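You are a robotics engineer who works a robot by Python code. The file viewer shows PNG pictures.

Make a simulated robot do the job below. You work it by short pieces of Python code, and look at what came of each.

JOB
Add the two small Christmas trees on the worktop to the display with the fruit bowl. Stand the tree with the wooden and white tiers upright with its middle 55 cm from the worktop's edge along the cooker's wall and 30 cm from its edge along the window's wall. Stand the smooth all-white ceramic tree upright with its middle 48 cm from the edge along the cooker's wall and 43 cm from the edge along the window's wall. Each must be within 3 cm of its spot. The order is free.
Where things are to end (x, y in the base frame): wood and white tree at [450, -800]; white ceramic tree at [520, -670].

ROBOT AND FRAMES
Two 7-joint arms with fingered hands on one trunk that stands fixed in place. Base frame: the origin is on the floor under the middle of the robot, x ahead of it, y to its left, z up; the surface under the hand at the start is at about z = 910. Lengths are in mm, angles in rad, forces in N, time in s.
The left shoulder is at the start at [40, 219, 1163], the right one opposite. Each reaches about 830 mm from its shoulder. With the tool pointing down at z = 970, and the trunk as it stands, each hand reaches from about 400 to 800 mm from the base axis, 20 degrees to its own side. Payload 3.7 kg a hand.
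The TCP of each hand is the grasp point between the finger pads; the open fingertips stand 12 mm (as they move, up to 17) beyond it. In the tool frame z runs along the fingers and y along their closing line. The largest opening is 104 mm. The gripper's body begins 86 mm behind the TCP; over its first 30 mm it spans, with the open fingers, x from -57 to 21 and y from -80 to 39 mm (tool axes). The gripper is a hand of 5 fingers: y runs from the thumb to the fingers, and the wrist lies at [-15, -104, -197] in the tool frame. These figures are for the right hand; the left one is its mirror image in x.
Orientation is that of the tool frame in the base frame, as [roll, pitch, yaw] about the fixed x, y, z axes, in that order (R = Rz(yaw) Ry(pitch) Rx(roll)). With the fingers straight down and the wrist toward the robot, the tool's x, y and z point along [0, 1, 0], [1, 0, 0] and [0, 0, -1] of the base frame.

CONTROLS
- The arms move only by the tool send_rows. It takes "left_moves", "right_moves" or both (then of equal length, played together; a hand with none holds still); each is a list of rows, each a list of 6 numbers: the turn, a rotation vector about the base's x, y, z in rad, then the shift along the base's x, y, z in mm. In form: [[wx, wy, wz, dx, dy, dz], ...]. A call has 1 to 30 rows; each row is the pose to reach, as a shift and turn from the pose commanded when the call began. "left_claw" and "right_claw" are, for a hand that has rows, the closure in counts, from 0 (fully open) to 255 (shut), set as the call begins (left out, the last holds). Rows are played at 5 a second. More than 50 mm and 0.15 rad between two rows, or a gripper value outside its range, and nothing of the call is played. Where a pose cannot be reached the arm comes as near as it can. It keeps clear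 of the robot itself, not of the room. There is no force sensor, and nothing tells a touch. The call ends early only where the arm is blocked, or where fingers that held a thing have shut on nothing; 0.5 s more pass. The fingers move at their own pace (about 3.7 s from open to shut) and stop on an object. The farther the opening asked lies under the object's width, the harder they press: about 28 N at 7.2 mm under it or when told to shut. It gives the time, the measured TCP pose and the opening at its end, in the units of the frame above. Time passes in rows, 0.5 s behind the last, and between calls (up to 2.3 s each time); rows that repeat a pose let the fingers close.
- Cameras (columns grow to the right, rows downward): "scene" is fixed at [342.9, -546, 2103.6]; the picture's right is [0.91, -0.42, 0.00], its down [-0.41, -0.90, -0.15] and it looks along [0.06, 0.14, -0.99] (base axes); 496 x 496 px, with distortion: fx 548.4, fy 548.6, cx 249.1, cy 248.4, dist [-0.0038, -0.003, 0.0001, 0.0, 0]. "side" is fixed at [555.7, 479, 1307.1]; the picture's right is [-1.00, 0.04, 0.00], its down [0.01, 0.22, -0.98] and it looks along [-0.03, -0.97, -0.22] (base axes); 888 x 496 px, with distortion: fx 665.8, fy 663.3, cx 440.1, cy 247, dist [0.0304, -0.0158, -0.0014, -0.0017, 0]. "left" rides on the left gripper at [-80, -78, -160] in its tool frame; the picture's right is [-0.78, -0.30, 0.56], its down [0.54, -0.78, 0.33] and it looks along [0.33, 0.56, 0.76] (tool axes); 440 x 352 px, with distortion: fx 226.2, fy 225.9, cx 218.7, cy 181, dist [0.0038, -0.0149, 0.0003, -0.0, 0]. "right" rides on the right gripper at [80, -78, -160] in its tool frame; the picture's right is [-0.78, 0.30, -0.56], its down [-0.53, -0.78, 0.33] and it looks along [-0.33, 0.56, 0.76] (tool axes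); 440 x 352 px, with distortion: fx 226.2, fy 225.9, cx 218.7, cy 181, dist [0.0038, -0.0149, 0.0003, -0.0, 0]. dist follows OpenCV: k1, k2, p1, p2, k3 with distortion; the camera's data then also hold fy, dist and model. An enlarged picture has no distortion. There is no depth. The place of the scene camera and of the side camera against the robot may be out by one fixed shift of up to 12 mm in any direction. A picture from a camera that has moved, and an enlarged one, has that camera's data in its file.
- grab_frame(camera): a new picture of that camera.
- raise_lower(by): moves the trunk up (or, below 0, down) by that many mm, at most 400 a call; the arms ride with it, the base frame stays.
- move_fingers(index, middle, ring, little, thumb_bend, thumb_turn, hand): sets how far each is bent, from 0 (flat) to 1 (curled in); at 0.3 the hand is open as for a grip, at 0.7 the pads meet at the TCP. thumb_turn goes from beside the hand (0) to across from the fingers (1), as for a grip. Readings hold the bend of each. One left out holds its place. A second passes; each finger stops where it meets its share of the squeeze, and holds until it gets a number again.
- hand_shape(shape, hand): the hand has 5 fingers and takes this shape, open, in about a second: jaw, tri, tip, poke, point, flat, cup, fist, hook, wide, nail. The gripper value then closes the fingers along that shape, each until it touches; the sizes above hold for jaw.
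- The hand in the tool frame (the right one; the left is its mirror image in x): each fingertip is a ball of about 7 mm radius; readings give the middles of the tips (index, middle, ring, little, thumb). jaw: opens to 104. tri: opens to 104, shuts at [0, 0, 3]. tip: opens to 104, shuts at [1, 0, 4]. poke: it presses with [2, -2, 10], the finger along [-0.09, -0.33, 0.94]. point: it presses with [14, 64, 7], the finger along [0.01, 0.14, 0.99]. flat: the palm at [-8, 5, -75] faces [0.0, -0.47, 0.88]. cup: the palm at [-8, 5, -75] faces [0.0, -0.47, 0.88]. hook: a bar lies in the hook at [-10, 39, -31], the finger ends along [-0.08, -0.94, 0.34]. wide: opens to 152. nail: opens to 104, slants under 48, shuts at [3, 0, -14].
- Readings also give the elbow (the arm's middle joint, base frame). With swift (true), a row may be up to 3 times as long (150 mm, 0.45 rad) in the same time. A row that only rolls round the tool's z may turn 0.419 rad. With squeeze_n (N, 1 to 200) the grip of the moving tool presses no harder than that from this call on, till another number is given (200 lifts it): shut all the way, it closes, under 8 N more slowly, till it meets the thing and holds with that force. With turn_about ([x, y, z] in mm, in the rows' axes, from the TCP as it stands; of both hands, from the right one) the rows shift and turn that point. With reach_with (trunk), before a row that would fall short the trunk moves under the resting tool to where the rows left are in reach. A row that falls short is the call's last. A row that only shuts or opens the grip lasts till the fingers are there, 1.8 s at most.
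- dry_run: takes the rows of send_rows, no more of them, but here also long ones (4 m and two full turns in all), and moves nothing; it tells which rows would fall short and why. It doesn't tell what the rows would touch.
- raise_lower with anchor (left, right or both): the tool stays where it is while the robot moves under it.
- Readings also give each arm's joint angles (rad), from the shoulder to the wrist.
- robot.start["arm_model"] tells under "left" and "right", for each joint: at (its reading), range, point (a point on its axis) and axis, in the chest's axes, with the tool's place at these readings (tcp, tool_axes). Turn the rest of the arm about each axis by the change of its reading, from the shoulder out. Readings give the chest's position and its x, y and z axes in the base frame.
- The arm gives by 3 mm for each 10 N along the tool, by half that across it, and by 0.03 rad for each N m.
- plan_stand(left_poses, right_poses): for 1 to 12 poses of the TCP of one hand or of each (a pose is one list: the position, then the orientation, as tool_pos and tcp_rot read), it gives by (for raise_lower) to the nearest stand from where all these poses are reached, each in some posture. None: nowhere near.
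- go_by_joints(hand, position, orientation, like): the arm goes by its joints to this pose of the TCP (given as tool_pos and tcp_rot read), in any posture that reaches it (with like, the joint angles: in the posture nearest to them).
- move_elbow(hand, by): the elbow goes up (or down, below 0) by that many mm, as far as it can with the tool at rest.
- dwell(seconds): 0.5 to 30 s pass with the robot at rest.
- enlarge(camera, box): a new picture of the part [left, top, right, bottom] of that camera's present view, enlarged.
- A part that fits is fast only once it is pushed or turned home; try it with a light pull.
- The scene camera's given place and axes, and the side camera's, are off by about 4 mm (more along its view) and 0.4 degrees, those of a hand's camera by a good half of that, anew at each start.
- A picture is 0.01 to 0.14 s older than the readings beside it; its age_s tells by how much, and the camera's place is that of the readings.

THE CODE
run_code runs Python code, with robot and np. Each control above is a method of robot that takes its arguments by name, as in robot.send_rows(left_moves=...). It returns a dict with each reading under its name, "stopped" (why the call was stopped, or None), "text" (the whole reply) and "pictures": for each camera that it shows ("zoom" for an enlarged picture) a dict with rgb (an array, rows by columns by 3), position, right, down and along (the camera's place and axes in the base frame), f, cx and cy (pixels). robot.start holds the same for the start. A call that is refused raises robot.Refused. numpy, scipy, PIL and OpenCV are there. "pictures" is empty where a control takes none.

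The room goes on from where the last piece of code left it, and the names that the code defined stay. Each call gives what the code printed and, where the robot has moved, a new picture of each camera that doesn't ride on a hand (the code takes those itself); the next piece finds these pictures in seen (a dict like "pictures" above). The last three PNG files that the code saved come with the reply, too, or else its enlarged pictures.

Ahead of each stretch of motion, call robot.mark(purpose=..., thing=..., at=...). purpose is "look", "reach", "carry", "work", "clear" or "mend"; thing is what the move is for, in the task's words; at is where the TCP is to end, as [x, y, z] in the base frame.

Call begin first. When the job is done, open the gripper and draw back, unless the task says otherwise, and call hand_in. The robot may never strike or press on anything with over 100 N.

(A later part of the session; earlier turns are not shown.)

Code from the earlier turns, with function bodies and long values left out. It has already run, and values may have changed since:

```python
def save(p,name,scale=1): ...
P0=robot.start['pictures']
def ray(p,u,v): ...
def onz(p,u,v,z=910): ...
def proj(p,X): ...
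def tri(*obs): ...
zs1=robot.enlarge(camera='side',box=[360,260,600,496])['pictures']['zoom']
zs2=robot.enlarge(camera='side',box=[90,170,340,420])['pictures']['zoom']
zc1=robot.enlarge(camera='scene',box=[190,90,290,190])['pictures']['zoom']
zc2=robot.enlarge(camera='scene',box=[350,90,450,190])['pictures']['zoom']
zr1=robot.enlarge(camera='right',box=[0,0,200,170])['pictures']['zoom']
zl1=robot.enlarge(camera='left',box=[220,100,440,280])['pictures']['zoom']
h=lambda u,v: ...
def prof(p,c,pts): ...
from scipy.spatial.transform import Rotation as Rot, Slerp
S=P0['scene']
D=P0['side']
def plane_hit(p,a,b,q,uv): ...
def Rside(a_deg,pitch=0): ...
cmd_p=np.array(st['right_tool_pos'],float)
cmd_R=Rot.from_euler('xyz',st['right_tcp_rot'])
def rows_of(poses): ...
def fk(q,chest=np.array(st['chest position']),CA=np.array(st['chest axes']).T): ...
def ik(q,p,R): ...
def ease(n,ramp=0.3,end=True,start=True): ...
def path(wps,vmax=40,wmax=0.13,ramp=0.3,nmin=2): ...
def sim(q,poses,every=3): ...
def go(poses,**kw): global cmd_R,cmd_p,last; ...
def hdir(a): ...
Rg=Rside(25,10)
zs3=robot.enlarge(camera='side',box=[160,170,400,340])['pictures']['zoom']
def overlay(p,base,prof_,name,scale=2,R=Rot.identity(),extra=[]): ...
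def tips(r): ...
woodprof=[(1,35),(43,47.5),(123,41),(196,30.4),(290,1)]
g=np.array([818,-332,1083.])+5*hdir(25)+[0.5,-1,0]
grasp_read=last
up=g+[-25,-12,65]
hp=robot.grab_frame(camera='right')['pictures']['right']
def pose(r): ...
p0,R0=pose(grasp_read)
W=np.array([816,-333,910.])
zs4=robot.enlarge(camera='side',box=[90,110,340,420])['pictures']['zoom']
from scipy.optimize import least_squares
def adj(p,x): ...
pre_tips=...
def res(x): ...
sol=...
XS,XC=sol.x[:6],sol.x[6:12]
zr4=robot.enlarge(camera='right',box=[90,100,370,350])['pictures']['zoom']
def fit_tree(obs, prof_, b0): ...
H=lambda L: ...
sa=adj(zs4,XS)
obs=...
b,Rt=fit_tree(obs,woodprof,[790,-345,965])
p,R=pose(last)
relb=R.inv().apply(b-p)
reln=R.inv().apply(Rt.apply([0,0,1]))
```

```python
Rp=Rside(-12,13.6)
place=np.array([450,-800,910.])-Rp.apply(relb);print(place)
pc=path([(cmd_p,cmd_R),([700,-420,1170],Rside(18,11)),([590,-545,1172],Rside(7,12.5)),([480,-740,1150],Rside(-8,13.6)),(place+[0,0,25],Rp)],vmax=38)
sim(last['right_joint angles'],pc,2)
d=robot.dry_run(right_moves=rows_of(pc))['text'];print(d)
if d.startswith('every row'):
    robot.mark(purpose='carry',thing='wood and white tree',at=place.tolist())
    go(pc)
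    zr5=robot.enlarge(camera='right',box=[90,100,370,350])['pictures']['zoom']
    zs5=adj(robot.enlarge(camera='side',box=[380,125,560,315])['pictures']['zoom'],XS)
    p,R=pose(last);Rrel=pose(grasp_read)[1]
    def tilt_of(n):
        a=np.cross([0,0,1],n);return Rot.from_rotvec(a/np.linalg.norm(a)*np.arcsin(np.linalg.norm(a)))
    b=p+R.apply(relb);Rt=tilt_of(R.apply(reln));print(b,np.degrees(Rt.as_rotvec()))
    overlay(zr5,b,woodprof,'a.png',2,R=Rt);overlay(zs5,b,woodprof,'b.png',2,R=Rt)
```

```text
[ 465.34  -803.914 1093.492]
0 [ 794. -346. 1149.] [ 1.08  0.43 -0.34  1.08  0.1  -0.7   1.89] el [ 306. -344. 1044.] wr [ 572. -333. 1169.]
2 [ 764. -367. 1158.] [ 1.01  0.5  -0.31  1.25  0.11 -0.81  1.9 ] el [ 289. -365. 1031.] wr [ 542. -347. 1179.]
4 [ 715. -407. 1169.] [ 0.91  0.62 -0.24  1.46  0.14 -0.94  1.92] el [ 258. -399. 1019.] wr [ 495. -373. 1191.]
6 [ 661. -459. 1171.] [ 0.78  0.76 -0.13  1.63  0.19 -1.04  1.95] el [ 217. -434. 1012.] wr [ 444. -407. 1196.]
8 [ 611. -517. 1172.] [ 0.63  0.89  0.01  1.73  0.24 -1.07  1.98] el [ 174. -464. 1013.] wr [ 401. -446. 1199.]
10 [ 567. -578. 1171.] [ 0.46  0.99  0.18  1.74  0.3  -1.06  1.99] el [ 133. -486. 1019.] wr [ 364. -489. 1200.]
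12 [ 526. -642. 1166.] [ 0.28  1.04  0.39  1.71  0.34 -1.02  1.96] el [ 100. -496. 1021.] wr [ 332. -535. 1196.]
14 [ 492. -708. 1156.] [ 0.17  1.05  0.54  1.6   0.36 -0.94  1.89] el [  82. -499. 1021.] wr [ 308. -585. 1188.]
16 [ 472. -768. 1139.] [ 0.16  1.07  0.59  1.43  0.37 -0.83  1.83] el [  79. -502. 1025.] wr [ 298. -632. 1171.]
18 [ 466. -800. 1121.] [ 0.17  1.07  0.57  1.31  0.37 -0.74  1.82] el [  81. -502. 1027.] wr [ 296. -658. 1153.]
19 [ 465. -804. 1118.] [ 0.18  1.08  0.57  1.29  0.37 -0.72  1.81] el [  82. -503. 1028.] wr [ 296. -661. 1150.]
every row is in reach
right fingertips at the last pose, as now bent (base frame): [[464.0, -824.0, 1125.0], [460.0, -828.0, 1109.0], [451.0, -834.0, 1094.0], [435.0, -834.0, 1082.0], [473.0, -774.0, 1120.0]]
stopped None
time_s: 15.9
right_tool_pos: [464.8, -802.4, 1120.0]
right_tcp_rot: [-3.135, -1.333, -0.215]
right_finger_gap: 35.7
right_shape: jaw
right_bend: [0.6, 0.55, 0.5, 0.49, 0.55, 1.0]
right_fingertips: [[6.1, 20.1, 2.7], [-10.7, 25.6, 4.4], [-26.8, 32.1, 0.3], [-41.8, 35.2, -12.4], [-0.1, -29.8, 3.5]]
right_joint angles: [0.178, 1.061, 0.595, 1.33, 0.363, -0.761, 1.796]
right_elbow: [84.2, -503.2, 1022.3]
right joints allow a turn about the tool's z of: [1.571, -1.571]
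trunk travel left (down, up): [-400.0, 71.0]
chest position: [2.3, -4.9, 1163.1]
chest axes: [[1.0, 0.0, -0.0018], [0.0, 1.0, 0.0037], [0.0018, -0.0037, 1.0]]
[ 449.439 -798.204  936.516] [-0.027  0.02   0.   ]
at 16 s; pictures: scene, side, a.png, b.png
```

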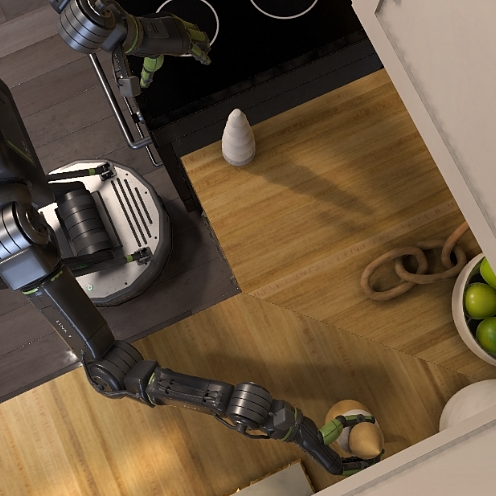

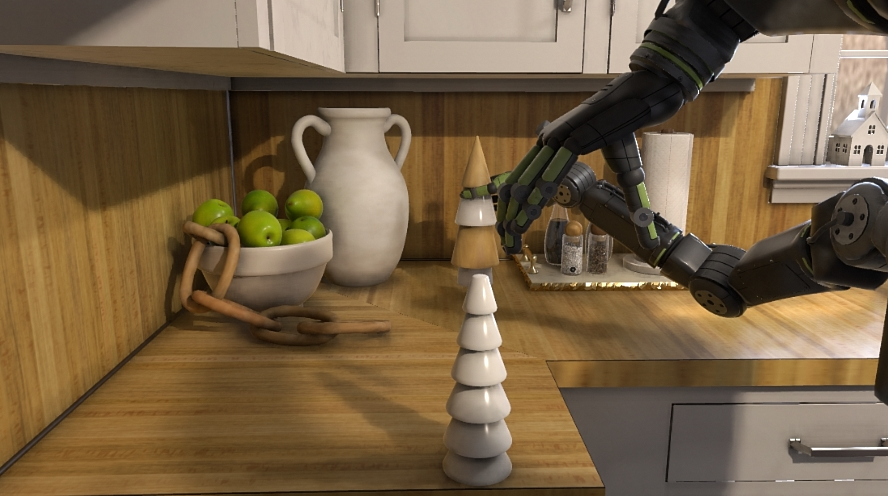

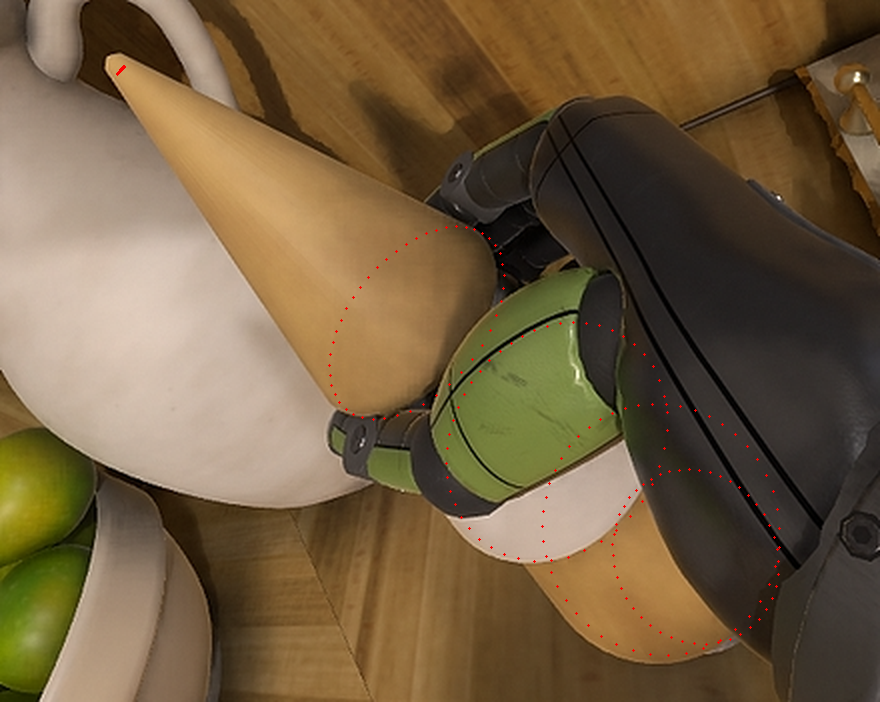

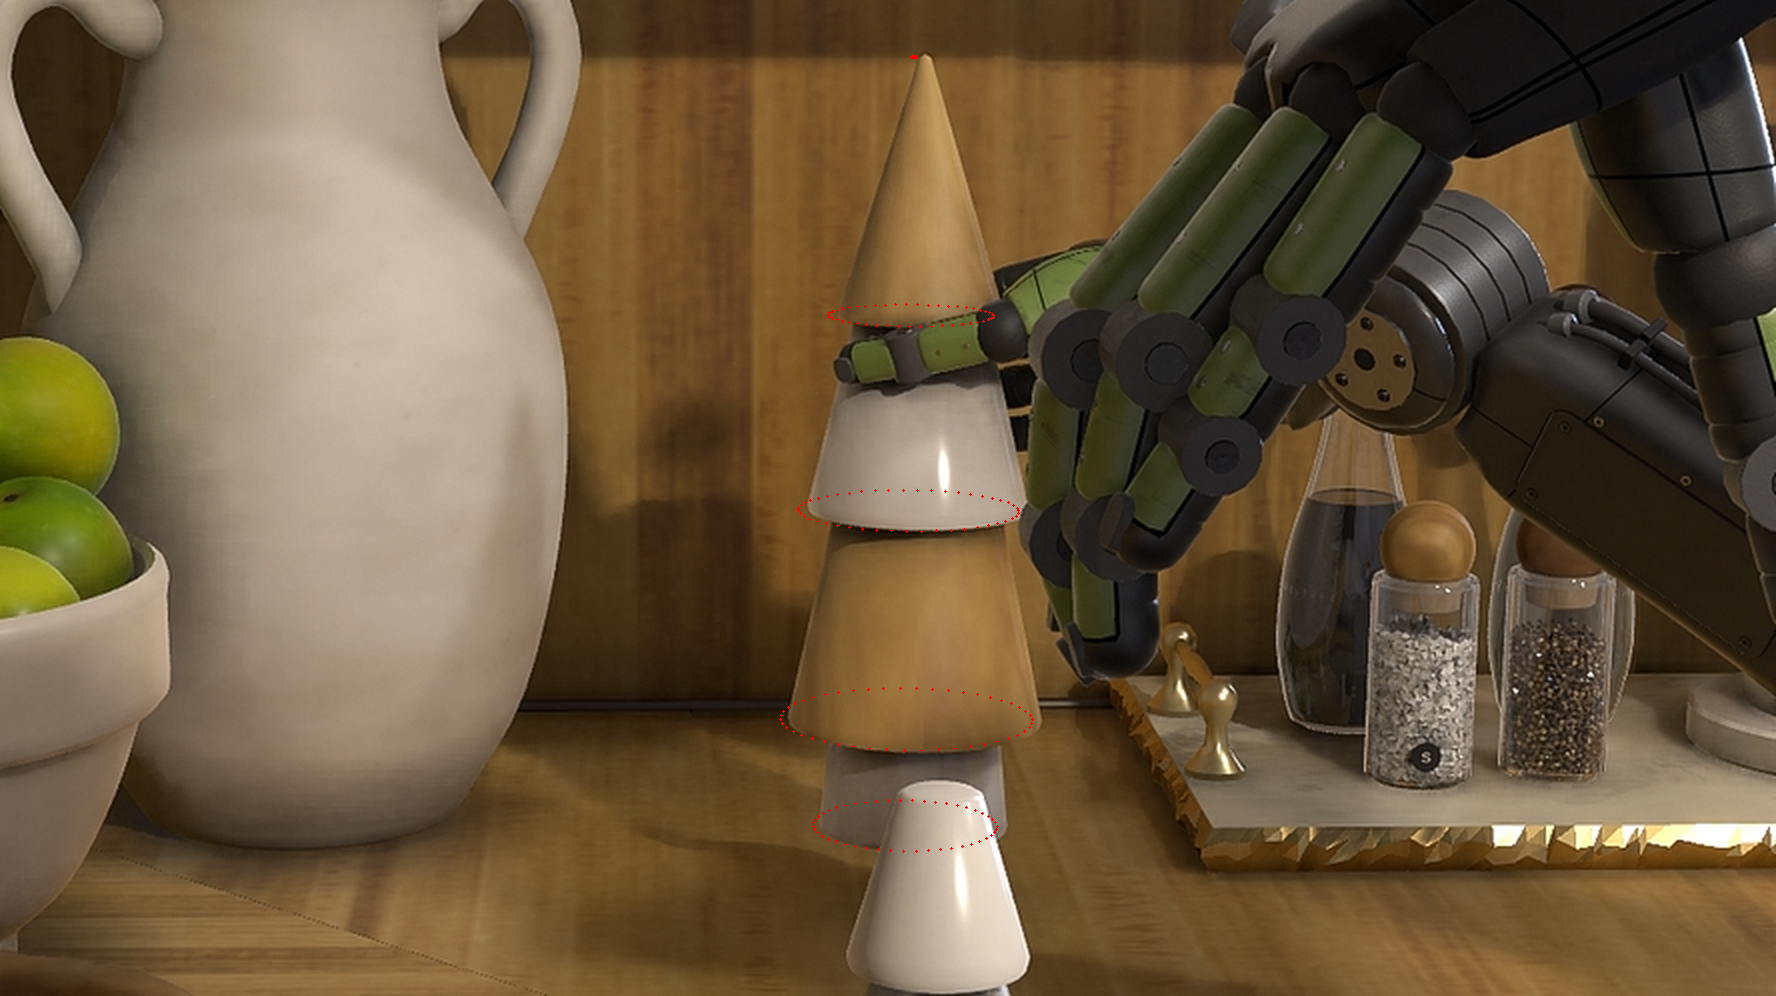

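```python
dn=cmd_p+[2,-1,-29.5]
robot.mark(purpose='carry',thing='wood and white tree',at=dn.tolist())
go([(cmd_p+(dn-cmd_p)*s,Rp) for s in (0.2,0.5,0.75,0.9,1.0)])
zr6=robot.enlarge(camera='right',box=[90,100,370,350])['pictures']['zoom']
zs6=adj(robot.enlarge(camera='side',box=[380,125,560,315])['pictures']['zoom'],XS)
overlay(zr6,[450,-800,910],woodprof,'a.png',2);overlay(zs6,[450,-800,910],woodprof,'b.png',2)
```

```text
stopped None
time_s: 17.7
right_tool_pos: [465.9, -802.9, 1091.1]
right_tcp_rot: [-3.136, -1.332, -0.211]
right_finger_gap: 35.9
right_shape: jaw
right_bend: [0.6, 0.55, 0.5, 0.5, 0.55, 1.0]
right_fingertips: [[6.1, 20.1, 2.7], [-10.7, 25.6, 4.4], [-26.8, 32.1, 0.3], [-41.9, 37.6, -12.9], [-0.1, -29.8, 3.5]]
right_joint angles: [0.164, 1.007, 0.602, 1.314, 0.328, -0.703, 1.789]
right_elbow: [82.7, -491.5, 1008.3]
right joints allow a turn about the tool's z of: [1.571, -1.571]
trunk travel left (down, up): [-400.0, 71.0]
chest position: [2.2, -3.0, 1161.1]
chest axes: [[1.0, 0.0, -0.0015], [0.0, 1.0, 0.0031], [0.0015, -0.0031, 1.0]]
at 18 s; pictures: scene, side, a.png, b.png
```

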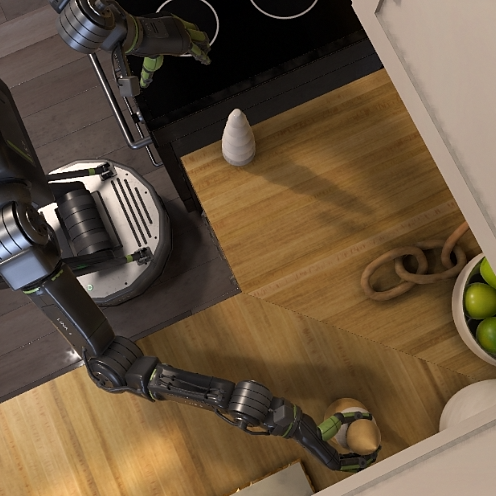

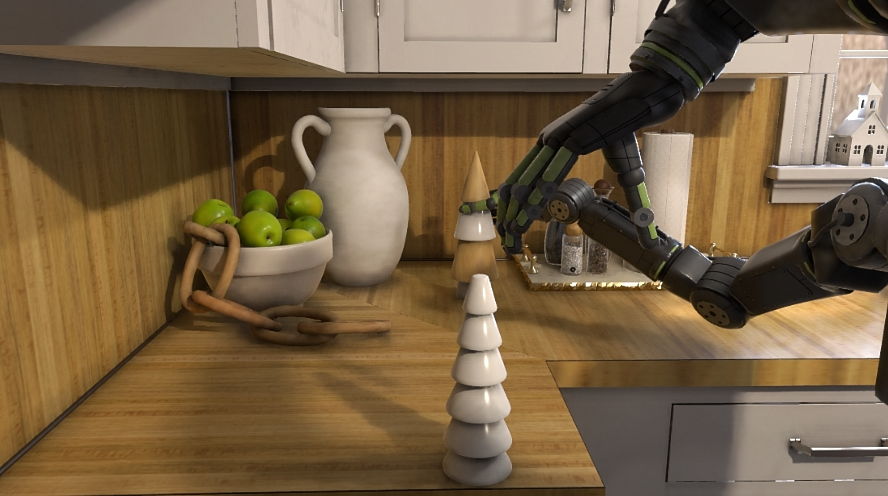

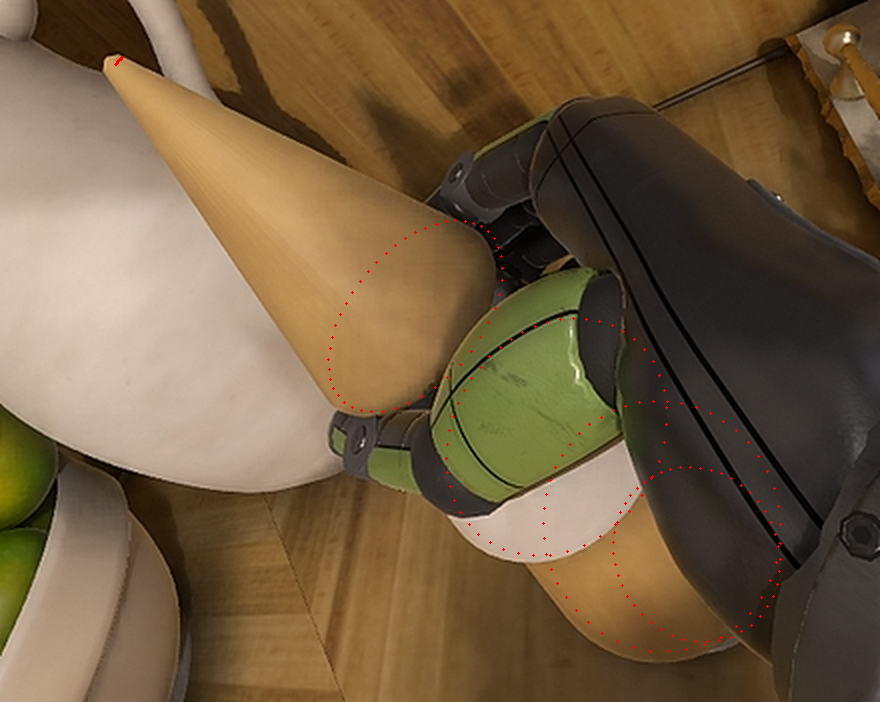

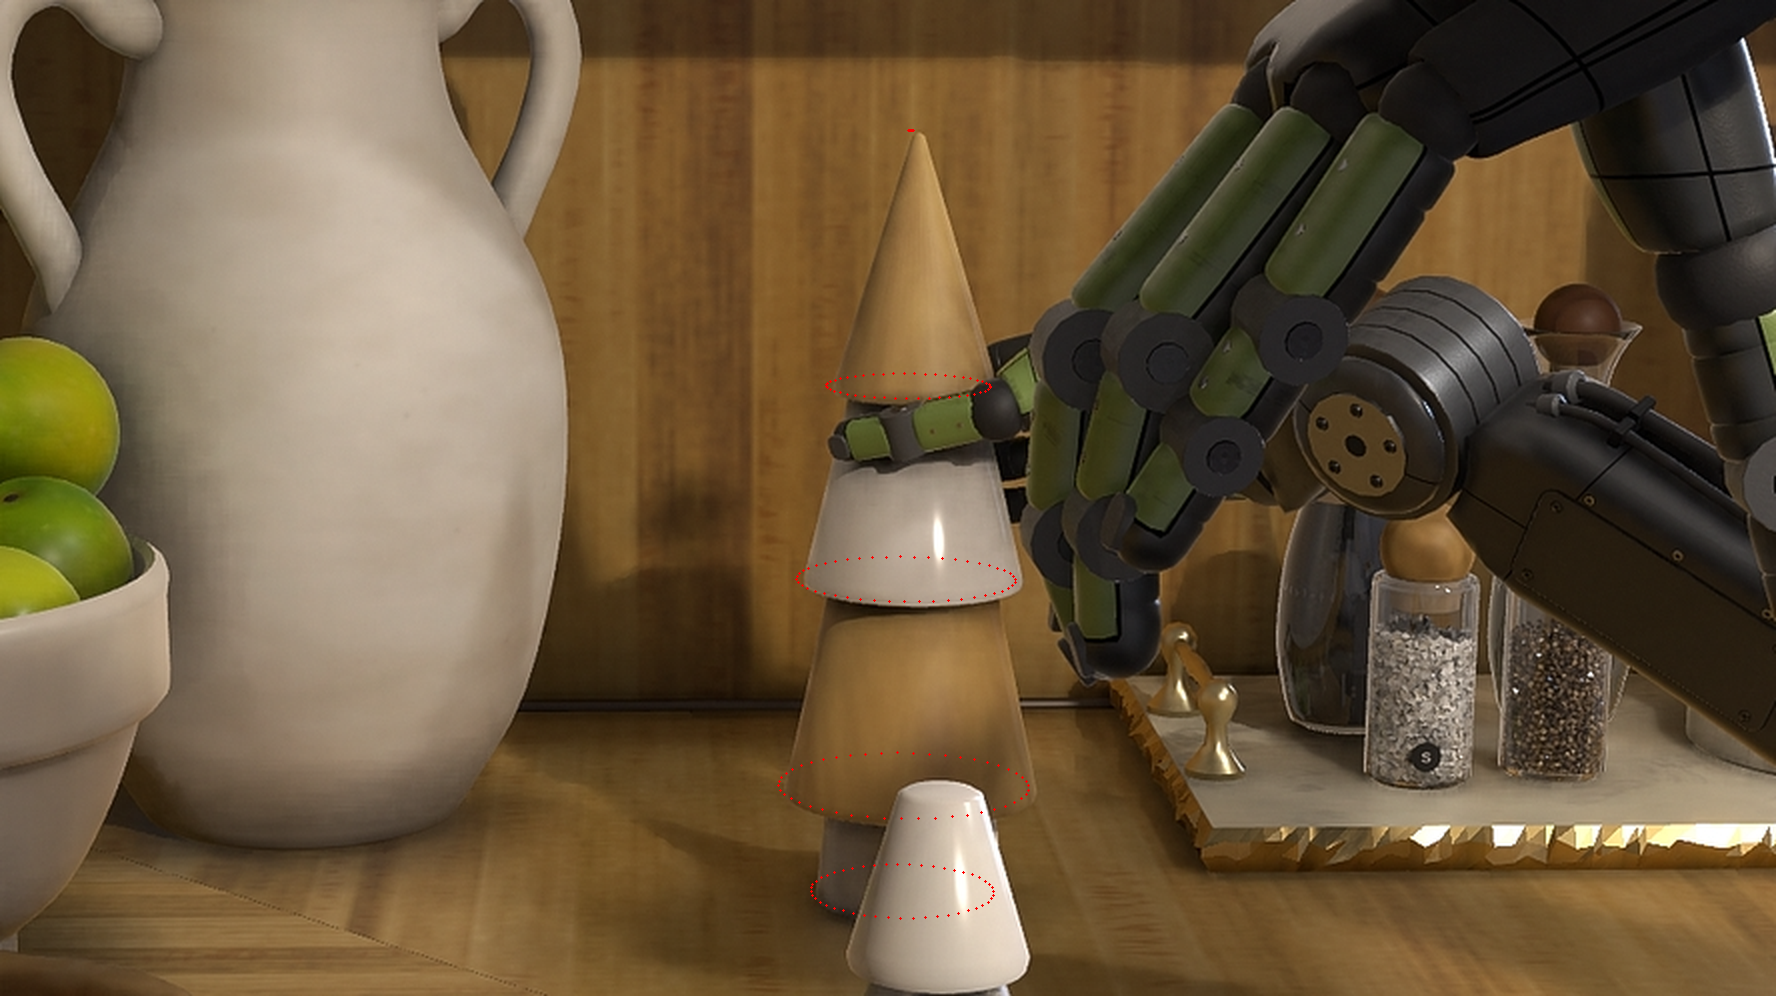

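```python
Da=adj(D,XS)
for nm,uv,vt in (('salt',(572,272),221),('pepper',(597,271),221),('bottle',(558,262),180),('towel',(657,268),130),('vase',(360,280),108)):
    X=onz(Da,*uv,925 if nm!='vase' else 910);o,r=ray(Da,uv[0],vt);print(nm,X,(o+r*(X[1]-o[1])/r[1])[2])
Wh=np.array([496,-169,910.])
for pit,azg,azp in ((15,55,-5),(22,55,-5),(22,55,-15),(30,55,-10)):
    print('----',pit,azg,azp)
    Rw=Rside(azg,pit);gw=Wh+[0,0,124]+9*hdir(azg)
    back=cmd_p-85*hdir(-12)+[0,0,30]
    prew=gw-80*hdir(azg)+[0,0,20]
    pa=path([(cmd_p,cmd_R),(back,Rp),([345,-680,1150],Rside(-3,16)),([390,-420,1120],Rside(30,pit)),(prew,Rw)],vmax=42)
    q=sim(last['right_joint angles'],pa,3)
    q=sim(q,[(gw,Rw)])
    Rq=Rside(azp,pit)
    q=sim(q,path([(gw,Rw),(gw+[0,-5,45],Rw),([525,-420,1100],Rside(25,pit)),([528,-671,1062],Rq),([528,-671,1036],Rq)]),3)
```

```text
salt [ 223.419 -916.026  925.   ] 1038.444860792088
pepper [ 166.8   -922.525  925.   ] 1036.822320095659
bottle [  235.348 -1005.862   925.   ] 1115.5880595739118
towel [  26.674 -943.578  925.   ] 1228.7778322327115
vase [ 684.627 -920.77   910.   ] 1275.595570818754
---- 15 55 -5
0 [ 463. -805. 1090.] [ 0.16  1.01  0.6   1.28  0.34 -0.68  1.78] el [  82. -493. 1009.] wr [ 293. -662. 1122.]
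3 [ 401. -795. 1111.] [-0.09  0.97  0.9   1.5   0.45 -0.79  1.69] el [  37. -489.  996.] wr [ 231. -652. 1143.]
6 [ 348. -707. 1147.] [-0.29  0.86  1.19  1.9   0.64 -1.08  1.6 ] el [  -7. -471.  977.] wr [ 165. -584. 1186.]
9 [ 353. -587. 1145.] [-0.34  0.75  1.21  2.21  0.81 -1.17  1.59] el [ -26. -449.  955.] wr [ 147. -510. 1184.]
12 [ 378. -470. 1129.] [-0.34  0.69  1.08  2.39  0.92 -1.13  1.59] el [ -30. -434.  941.] wr [ 158. -451. 1166.]
15 [ 408. -355. 1104.] [-0.3   0.69  0.78  2.5   0.88 -1.04  1.62] el [ -15. -432.  935.] wr [ 191. -394. 1141.]
18 [ 441. -263. 1070.] [-0.16  0.7   0.38  2.47  0.74 -0.93  1.62] el [  20. -428.  926.] wr [ 236. -346. 1106.]
21 [ 455. -227. 1054.] [-0.08  0.68  0.22  2.42  0.7  -0.89  1.59] el [  40. -422.  920.] wr [ 258. -327. 1091.]
0 [ 501. -162. 1034.] [ 0.15  0.53 -0.12  2.31  0.4  -0.94  1.68] el [ 100. -377.  895.] wr [ 304. -261. 1071.]
0 [ 501. -162. 1039.] [ 0.16  0.54 -0.12  2.32  0.4  -0.96  1.68] el [ 104. -378.  897.] wr [ 304. -261. 1076.]
3 [ 504. -198. 1089.] [ 0.27  0.61 -0.02  2.35  0.51 -1.09  1.72] el [ 128. -401.  919.] wr [ 302. -287. 1125.]
6 [ 517. -313. 1098.] [ 0.18  0.7   0.21  2.28  0.51 -1.09  1.75] el [ 102. -425.  930.] wr [ 300. -351. 1134.]
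9 [ 525. -431. 1100.] [ 0.14  0.73  0.38  2.13  0.45 -1.07  1.75] el [  91. -435.  937.] wr [ 305. -414. 1137.]
12 [ 527. -550. 1094.] [ 0.16  0.75  0.47  1.92  0.33 -1.01  1.75] el [  95. -441.  944.] wr [ 318. -479. 1131.]
15 [ 528. -657. 1075.] [ 0.26  0.76  0.49  1.65  0.17 -0.91  1.78] el [ 114. -443.  952.] wr [ 340. -541. 1112.]
18 [ 528. -671. 1036.] [ 0.23  0.71  0.5   1.58  0.1  -0.8   1.79] el [ 111. -431.  939.] wr [ 343. -550. 1073.]
---- 22 55 -5
0 [ 463. -805. 1090.] [ 0.16  1.01  0.6   1.28  0.34 -0.68  1.78] el [  82. -493. 1009.] wr [ 293. -662. 1122.]
3 [ 401. -795. 1111.] [-0.09  0.97  0.9   1.5   0.45 -0.79  1.69] el [  37. -489.  996.] wr [ 231. -652. 1143.]
6 [ 348. -707. 1147.] [-0.29  0.86  1.19  1.9   0.64 -1.07  1.6 ] el [  -7. -471.  976.] wr [ 164. -584. 1185.]
9 [ 353. -587. 1145.] [-0.35  0.79  1.22  2.21  0.81 -1.22  1.59] el [ -26. -456.  964.] wr [ 149. -509. 1193.]
12 [ 378. -470. 1129.] [-0.37  0.79  1.1   2.39  0.93 -1.23  1.61] el [ -27. -456.  963.] wr [ 163. -449. 1187.]
15 [ 408. -355. 1104.] [-0.32  0.84  0.8   2.5   0.89 -1.13  1.69] el [ -10. -463.  968.] wr [ 195. -390. 1164.]
18 [ 441. -263. 1070.] [-0.15  0.9   0.35  2.48  0.72 -0.99  1.77] el [  30. -472.  972.] wr [ 240. -341. 1130.]
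21 [ 455. -227. 1054.] [-0.03  0.89  0.14  2.44  0.67 -0.94  1.76] el [  54. -468.  967.] wr [ 262. -322. 1114.]
0 [ 501. -162. 1034.] [ 0.3   0.76 -0.3   2.33  0.37 -1.02  1.89] el [ 126. -434.  946.] wr [ 307. -256. 1094.]
0 [ 501. -162. 1039.] [ 0.31  0.77 -0.3   2.33  0.39 -1.04  1.89] el [ 130. -434.  948.] wr [ 307. -256. 1099.]
3 [ 504. -198. 1089.] [ 0.41  0.86 -0.2   2.35  0.54 -1.14  1.91] el [ 142. -455.  978.] wr [ 306. -282. 1149.]
6 [ 517. -313. 1098.] [ 0.23  0.99  0.06  2.27  0.55 -1.1   1.96] el [  99. -485. 1000.] wr [ 305. -347. 1158.]
9 [ 525. -431. 1100.] [ 0.09  1.03  0.27  2.13  0.5  -1.09  1.97] el [  74. -493. 1007.] wr [ 311. -411. 1160.]
12 [ 527. -550. 1094.] [ 0.07  1.03  0.37  1.91  0.41 -1.06  1.97] el [  69. -494. 1008.] wr [ 324. -478. 1154.]
15 [ 528. -657. 1075.] [ 0.16  1.03  0.33  1.64  0.27 -0.98  2.  ] el [  84. -494. 1011.] wr [ 346. -542. 1135.]
18 [ 528. -671. 1036.] [ 0.14  0.97  0.32  1.58  0.19 -0.9   2.03] el [  82. -484.  994.] wr [ 349. -551. 1096.]
---- 22 55 -15
0 [ 463. -805. 1090.] [ 0.16  1.01  0.6   1.28  0.34 -0.68  1.78] el [  82. -493. 1009.] wr [ 293. -662. 1122.]
3 [ 401. -795. 1111.] [-0.09  0.97  0.9   1.5   0.45 -0.79  1.69] el [  37. -489.  996.] wr [ 231. -652. 1143.]
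6 [ 348. -707. 1147.] [-0.29  0.86  1.19  1.9   0.64 -1.07  1.6 ] el [  -7. -471.  976.] wr [ 164. -584. 1185.]
9 [ 353. -587. 1145.] [-0.35  0.79  1.22  2.21  0.81 -1.22  1.59] el [ -26. -456.  964.] wr [ 149. -509. 1193.]
12 [ 378. -470. 1129.] [-0.37  0.79  1.1   2.39  0.93 -1.23  1.61] el [ -27. -456.  963.] wr [ 163. -449. 1187.]
15 [ 408. -355. 1104.] [-0.32  0.84  0.8   2.5   0.89 -1.13  1.69] el [ -10. -463.  968.] wr [ 195. -390. 1164.]
18 [ 441. -263. 1070.] [-0.15  0.9   0.35  2.48  0.72 -0.99  1.77] el [  30. -472.  972.] wr [ 240. -341. 1130.]
21 [ 455. -227. 1054.] [-0.03  0.89  0.14  2.44  0.67 -0.94  1.76] el [  54. -468.  967.] wr [ 262. -322. 1114.]
0 [ 501. -162. 1034.] [ 0.3   0.76 -0.3   2.33  0.37 -1.02  1.89] el [ 126. -434.  946.] wr [ 307. -256. 1094.]
0 [ 501. -162. 1039.] [ 0.31  0.77 -0.3   2.33  0.39 -1.04  1.89] el [ 130. -434.  948.] wr [ 307. -256. 1099.]
3 [ 504. -198. 1089.] [ 0.41  0.86 -0.2   2.35  0.55 -1.13  1.91] el [ 141. -456.  978.] wr [ 306. -283. 1149.]
6 [ 517. -313. 1098.] [ 0.22  1.    0.07  2.27  0.57 -1.09  1.95] el [  97. -486. 1002.] wr [ 305. -350. 1158.]
9 [ 525. -431. 1100.] [ 0.09  1.03  0.27  2.13  0.5  -1.09  1.97] el [  74. -493. 1007.] wr [ 311. -410. 1160.]
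12 [ 527. -550. 1094.] [ 0.12  1.01  0.31  1.94  0.31 -1.14  2.04] el [  78. -491. 1005.] wr [ 330. -463. 1154.]
15 [ 528. -657. 1075.] [ 0.27  0.99  0.21  1.66  0.07 -1.15  2.15] el [ 105. -486. 1005.] wr [ 367. -514. 1135.]
18 [ 528. -671. 1036.] [ 0.24  0.94  0.2   1.59 -0.02 -1.09  2.21] el [ 103. -477.  990.] wr [ 373. -521. 1096.]
---- 30 55 -10
0 [ 463. -805. 1090.] [ 0.16  1.01  0.6   1.28  0.34 -0.68  1.78] el [  82. -493. 1009.] wr [ 293. -662. 1122.]
3 [ 401. -795. 1111.] [-0.09  0.97  0.9   1.5   0.45 -0.79  1.69] el [  37. -489.  996.] wr [ 231. -652. 1143.]
6 [ 348. -707. 1147.] [-0.29  0.86  1.19  1.9   0.64 -1.07  1.6 ] el [  -7. -470.  976.] wr [ 164. -584. 1185.]
9 [ 353. -587. 1145.] [-0.36  0.82  1.22  2.2   0.81 -1.26  1.58] el [ -26. -463.  972.] wr [ 152. -508. 1201.]
12 [ 378. -470. 1129.] [-0.39  0.9   1.12  2.38  0.96 -1.34  1.62] el [ -21. -478.  991.] wr [ 171. -445. 1210.]
15 [ 408. -355. 1104.] [-0.35  1.01  0.83  2.49  0.93 -1.22  1.75] el [  -2. -494. 1012.] wr [ 203. -384. 1190.]
18 [ 441. -263. 1070.] [-0.17  1.22  0.31  2.48  0.73 -0.98  1.98] el [  41. -518. 1058.] wr [ 247. -333. 1156.]
21 [ 455. -227. 1054.] [ 0.12  1.25 -0.08  2.44  0.64 -0.92  2.04] el [  72. -519. 1066.] wr [ 267. -313. 1140.]
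0 [ 501. -162. 1034.] [ 0.68  1.04 -0.73  2.33  0.42 -1.07  2.16] el [ 160. -485. 1040.] wr [ 313. -248. 1120.]
0 [ 501. -162. 1039.] [ 0.7   1.04 -0.72  2.33  0.44 -1.08  2.16] el [ 162. -485. 1042.] wr [ 313. -248. 1125.]
3 [ 504. -198. 1089.] [ 0.8   1.14 -0.64  2.33  0.63 -1.12  2.13] el [ 155. -501. 1074.] wr [ 312. -275. 1174.]
6 [ 517. -313. 1098.] [ 0.69  1.4  -0.54  2.25  0.65 -1.01  2.25] el [  94. -529. 1125.] wr [ 313. -342. 1184.]
9 [ 525. -431. 1100.] [ 0.61  1.59 -0.54  2.1   0.61 -0.93  2.4 ] el [  57. -536. 1170.] wr [ 320. -407. 1186.]
12 [ 527. -550. 1094.] [ 0.58  1.62 -0.57  1.9   0.56 -0.95  2.49] el [  51. -536. 1178.] wr [ 337. -469. 1180.]
15 [ 528. -657. 1075.] [ 0.6   1.5  -0.55  1.62  0.47 -1.03  2.47] el [  73. -534. 1146.] wr [ 366. -529. 1161.]
18 [ 528. -671. 1036.] [ 0.54  1.47 -0.58  1.57  0.38 -0.98  2.56] el [  77. -533. 1134.] wr [ 370. -537. 1122.]
at 18 s; pictures: none, as the robot has not moved
```

```python
o,r=ray(Da,735,329);print('elbow bottom',o+r*(-495-o[1])/r[1])
def simq(q,poses):
    Q=[];E=[]
    for p,R in poses:
        q=ik(q,p,R);Q.append(q);E.append(fk(q)[2][3])
    return np.array(Q),np.array(E)
def clr(E): return np.hypot(np.maximum(E[:,1]+460,0),E[:,2]-910).min().round()
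back=cmd_p-80*hdir(-12)+[0,0,35]
for pit in (18,22):
  for pm in (22,28,34):
    for zt in (1150,1190):
      for azg in (65,):
        Rw=Rside(azg,pit);gw=Wh+[0,0,124]+9*hdir(azg)
        prew=gw-80*hdir(azg)+[0,0,30]
        pa=path([(cmd_p,cmd_R),(back,Rside(-12,16)),([362,-700,zt],Rside(-3,(16+pm)/2+2)),([420,-450,zt-10],Rside(32,pm)),(prew,Rw)],vmax=42)
        Q,E=simq(last['right_joint angles'],pa+[(gw,Rw)])
        Rq=Rside(-10,pit)
        Q2,E2=simq(Q[-1],path([(gw,Rw),(gw+[0,-5,45],Rw),([525,-420,1100],Rside(27,pit)),([528,-671,1062],Rq),([528,-671,1036],Rq)]))
        print(pit,pm,zt,azg,'clear',clr(E),clr(E2),'q4max',Q[:,3].max().round(2),'grasp',Q[-1].round(2),E[-1].round(),'place',E2[-1].round(),Q2[:,6].max().round(2))
```

```text
elbow bottom [  65.233 -495.     944.116]
18 22 1150 65 clear 44.0 46.0 q4max 2.33 grasp [ 0.23  0.81 -0.21  2.23  0.68 -0.77  1.66] [ 110. -445.  952.] place [  98. -461.  966.] 2.09
18 22 1190 65 clear 54.0 56.0 q4max 2.33 grasp [ 0.25  0.86 -0.26  2.23  0.65 -0.74  1.73] [ 111. -456.  964.] place [  90. -472.  978.] 2.17
18 28 1150 65 clear 55.0 56.0 q4max 2.32 grasp [ 0.25  0.86 -0.26  2.23  0.65 -0.74  1.73] [ 111. -456.  964.] place [  90. -472.  978.] 2.17
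18 28 1190 65 clear 73.0 75.0 q4max 2.32 grasp [ 0.28  0.93 -0.33  2.23  0.61 -0.69  1.83] [ 112. -469.  983.] place [  79. -488. 1000.] 2.3
18 34 1150 65 clear 72.0 75.0 q4max 2.32 grasp [ 0.28  0.93 -0.33  2.23  0.61 -0.69  1.82] [ 112. -469.  982.] place [  79. -488. 1000.] 2.3
18 34 1190 65 clear 92.0 103.0 q4max 2.32 grasp [ 0.36  1.03 -0.45  2.23  0.53 -0.63  1.98] [ 116. -486. 1010.] place [  65. -518. 1061.] 2.62
22 22 1150 65 clear 64.0 66.0 q4max 2.33 grasp [ 0.31  0.88 -0.29  2.24  0.67 -0.82  1.72] [ 121. -460.  974.] place [  87. -487. 1001.] 2.18
22 22 1190 65 clear 80.0 83.0 q4max 2.33 grasp [ 0.34  0.95 -0.36  2.24  0.64 -0.77  1.8 ] [ 122. -472.  990.] place [  78. -502. 1025.] 2.31
22 28 1150 65 clear 81.0 83.0 q4max 2.33 grasp [ 0.34  0.95 -0.36  2.24  0.64 -0.77  1.8 ] [ 122. -472.  991.] place [  78. -502. 1025.] 2.32
22 28 1190 65 clear 92.0 109.0 q4max 2.32 grasp [ 0.42  1.04 -0.47  2.24  0.59 -0.71  1.93] [ 125. -487. 1016.] place [  67. -525. 1084.] 2.6
22 34 1150 65 clear 93.0 109.0 q4max 2.32 grasp [ 0.42  1.04 -0.47  2.24  0.59 -0.71  1.93] [ 125. -487. 1016.] place [  67. -525. 1084.] 2.6
22 34 1190 65 clear 92.0 154.0 q4max 2.32 grasp [ 0.62  1.17 -0.75  2.24  0.46 -0.63  2.17] [ 131. -505. 1062.] place [  71. -534. 1142.] 2.86
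at 18 s; pictures: none, as the robot has not moved
```

```python
back=cmd_p-80*hdir(-12)+[0,0,45]
robot.mark(purpose='clear',thing='wood and white tree',at=back.tolist())
go([(cmd_p,cmd_R)],right_claw=0)
zr6=robot.enlarge(camera='right',box=[90,100,370,350])['pictures']['zoom']
overlay(zr6,[450,-800,910],woodprof,'a.png',2)
```

```text
stopped None
time_s: 19.1
right_tool_pos: [466.6, -803.2, 1089.9]
right_tcp_rot: [-3.127, -1.33, -0.222]
right_finger_gap: 104.1
right_shape: jaw
right_bend: [0.3, 0.3, 0.3, 0.3, 0.3, 0.97]
right_fingertips: [[5.9, 59.0, 1.9], [-11.1, 59.1, 3.8], [-26.5, 59.7, -0.1], [-43.7, 58.7, -18.4], [0.5, -60.3, 1.4]]
right_joint angles: [0.166, 1.007, 0.599, 1.309, 0.33, -0.703, 1.787]
right_elbow: [81.4, -494.5, 1008.8]
right joints allow a turn about the tool's z of: [1.571, -1.571]
trunk travel left (down, up): [-400.0, 71.0]
chest position: [2.1, -2.7, 1161.1]
chest axes: [[1.0, 0.0, -0.0013], [0.0, 1.0, 0.0029], [0.0013, -0.0029, 1.0]]
at 19 s; pictures: scene, side, a.png
```

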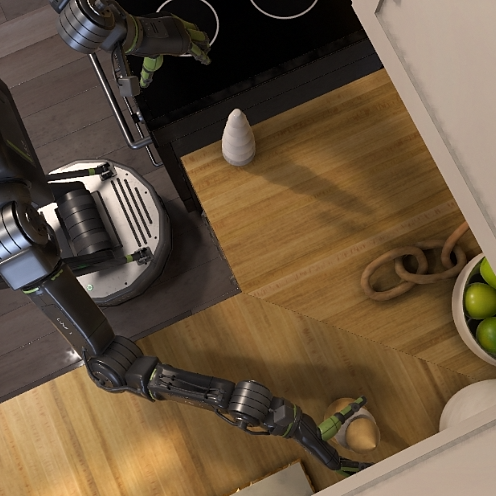

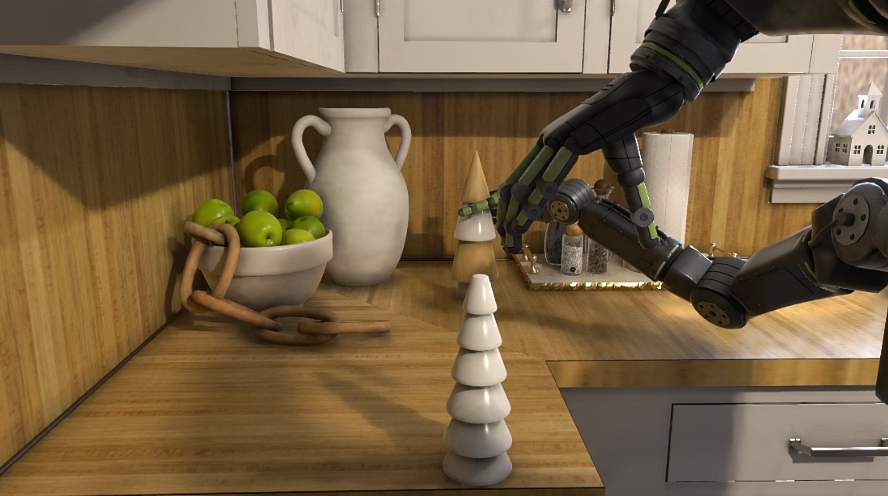

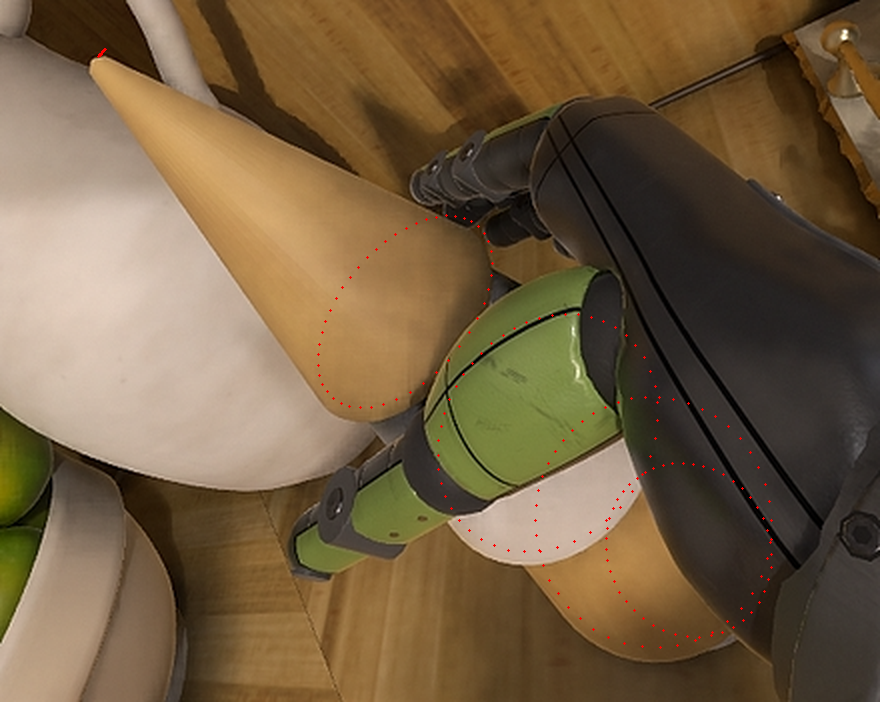

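```python
def rad_wood(z): return np.interp(z-910,[0,40,41,120,121,193,194,290,300],[36,35,48,34,42,26,31,1,-50])
def rad_white(z): return np.interp(z-910,[0,35,71,109,145,182,214,224],[37,37,34,29,24,18,8,-50])
def tipclear(poses,c,rad,ft):
    m=1e9
    for (pa_,Ra),(pb,Rb) in zip(poses[:-1],poses[1:]):
        for s in np.linspace(0,1,6):
            T=(Ra.apply(ft)+pa_)*(1-s)+(Rb.apply(ft)+pb)*s
            m=min(m,(np.linalg.norm(T[:,:2]-c,axis=1)-rad(T[:,2])-8).min())
    return m
azg,pit=65,20
Rw=Rside(azg,pit);gw=Wh+[0,0,123]+9*hdir(azg)
prew=gw-80*hdir(azg)+[0,0,28]
back=cmd_p-85*hdir(-12)+[0,0,45]
pa=path([(cmd_p,cmd_R),(back,Rside(-12,16)),([358,-700,1190],Rside(-3,26)),([420,-450,1180],Rside(32,32)),(prew,Rw)],vmax=42,ramp=0.25)
Q,E=simq(last['right_joint angles'],pa+[(gw,Rw)])
c1=tipclear([(cmd_p,cmd_R)]+pa,[449,-797],rad_wood,last['right_fingertips']);c2=tipclear(pa+[(gw,Rw)],Wh[:2],rad_white,last['right_fingertips'])
print(len(pa),clr(E),c1,c2,E[-1],Q[-1]);print(np.array([p for p,_ in pa]).round())
d=robot.dry_run(right_moves=rows_of(pa))['text'];print(d)
if d.startswith('every row') and clr(E)>88 and c1>10 and c2>10:
    robot.mark(purpose='reach',thing='white ceramic tree',at=gw.tolist())
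    go(pa)
    hp=robot.grab_frame(camera='right')['pictures']['right']
    whiteprof=[(5,37),(35,36.4),(71,34),(109,28.7),(145,23.3),(182,17.3),(214,8)]
    zr7=robot.enlarge(camera='right',box=[90,150,340,350])['pictures']['zoom']
    zs7=adj(robot.enlarge(camera='side',box=[360,260,600,496])['pictures']['zoom'],XS)
    overlay(zr7,Wh,whiteprof,'a.png',2);overlay(zs7,Wh,whiteprof,'b.png',2,extra=tips(last))
```

```text
22 94.0 16.146894466914915 21.270253497289893 [ 120.375 -487.812 1015.402] [ 0.391  1.042 -0.473  2.237  0.55  -0.663  1.969]
[[ 462. -805. 1091.]
 [ 447. -804. 1097.]
 [ 423. -801. 1108.]
 [ 395. -793. 1124.]
 [ 375. -774. 1150.]
 [ 364. -744. 1174.]
 [ 358. -708. 1189.]
 [ 360. -668. 1190.]
 [ 368. -628. 1189.]
 [ 378. -590. 1188.]
 [ 390. -551. 1186.]
 [ 402. -513. 1184.]
 [ 414. -475. 1182.]
 [ 423. -436. 1178.]
 [ 432. -398. 1169.]
 [ 440. -362. 1153.]
 [ 447. -328. 1133.]
 [ 453. -297. 1112.]
 [ 459. -270. 1092.]
 [ 463. -250. 1075.]
 [ 465. -238. 1065.]
 [ 466. -233. 1061.]]
every row is in reach
right fingertips at the last pose, as now bent (base frame): [[520.0, -252.0, 1068.0], [518.0, -257.0, 1051.0], [515.0, -265.0, 1038.0], [504.0, -286.0, 1029.0], [411.0, -205.0, 1063.0]]
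stopped None
time_s: 24.2
right_tool_pos: [465.2, -231.3, 1062.9]
right_tcp_rot: [-3.132, -1.218, 1.127]
right_finger_gap: 104.1
right_shape: jaw
right_bend: [0.3, 0.3, 0.3, 0.29, 0.3, 0.97]
right_fingertips: [[5.9, 59.0, 1.9], [-11.1, 59.1, 3.8], [-26.5, 59.7, -0.1], [-43.7, 58.7, -18.4], [-0.2, -59.6, 1.9]]
right_joint angles: [-0.061, 1.154, 0.119, 2.295, 0.976, -0.613, 1.656]
right_elbow: [51.7, -509.3, 1035.8]
right joints allow a turn about the tool's z of: [2.793, -6.283]
trunk travel left (down, up): [-400.0, 71.0]
chest position: [1.5, -1.8, 1160.9]
chest axes: [[1.0, 0.0, -0.0012], [0.0, 1.0, 0.002], [0.0012, -0.002, 1.0]]
at 24 s; pictures: scene, side, a.png, b.png
```

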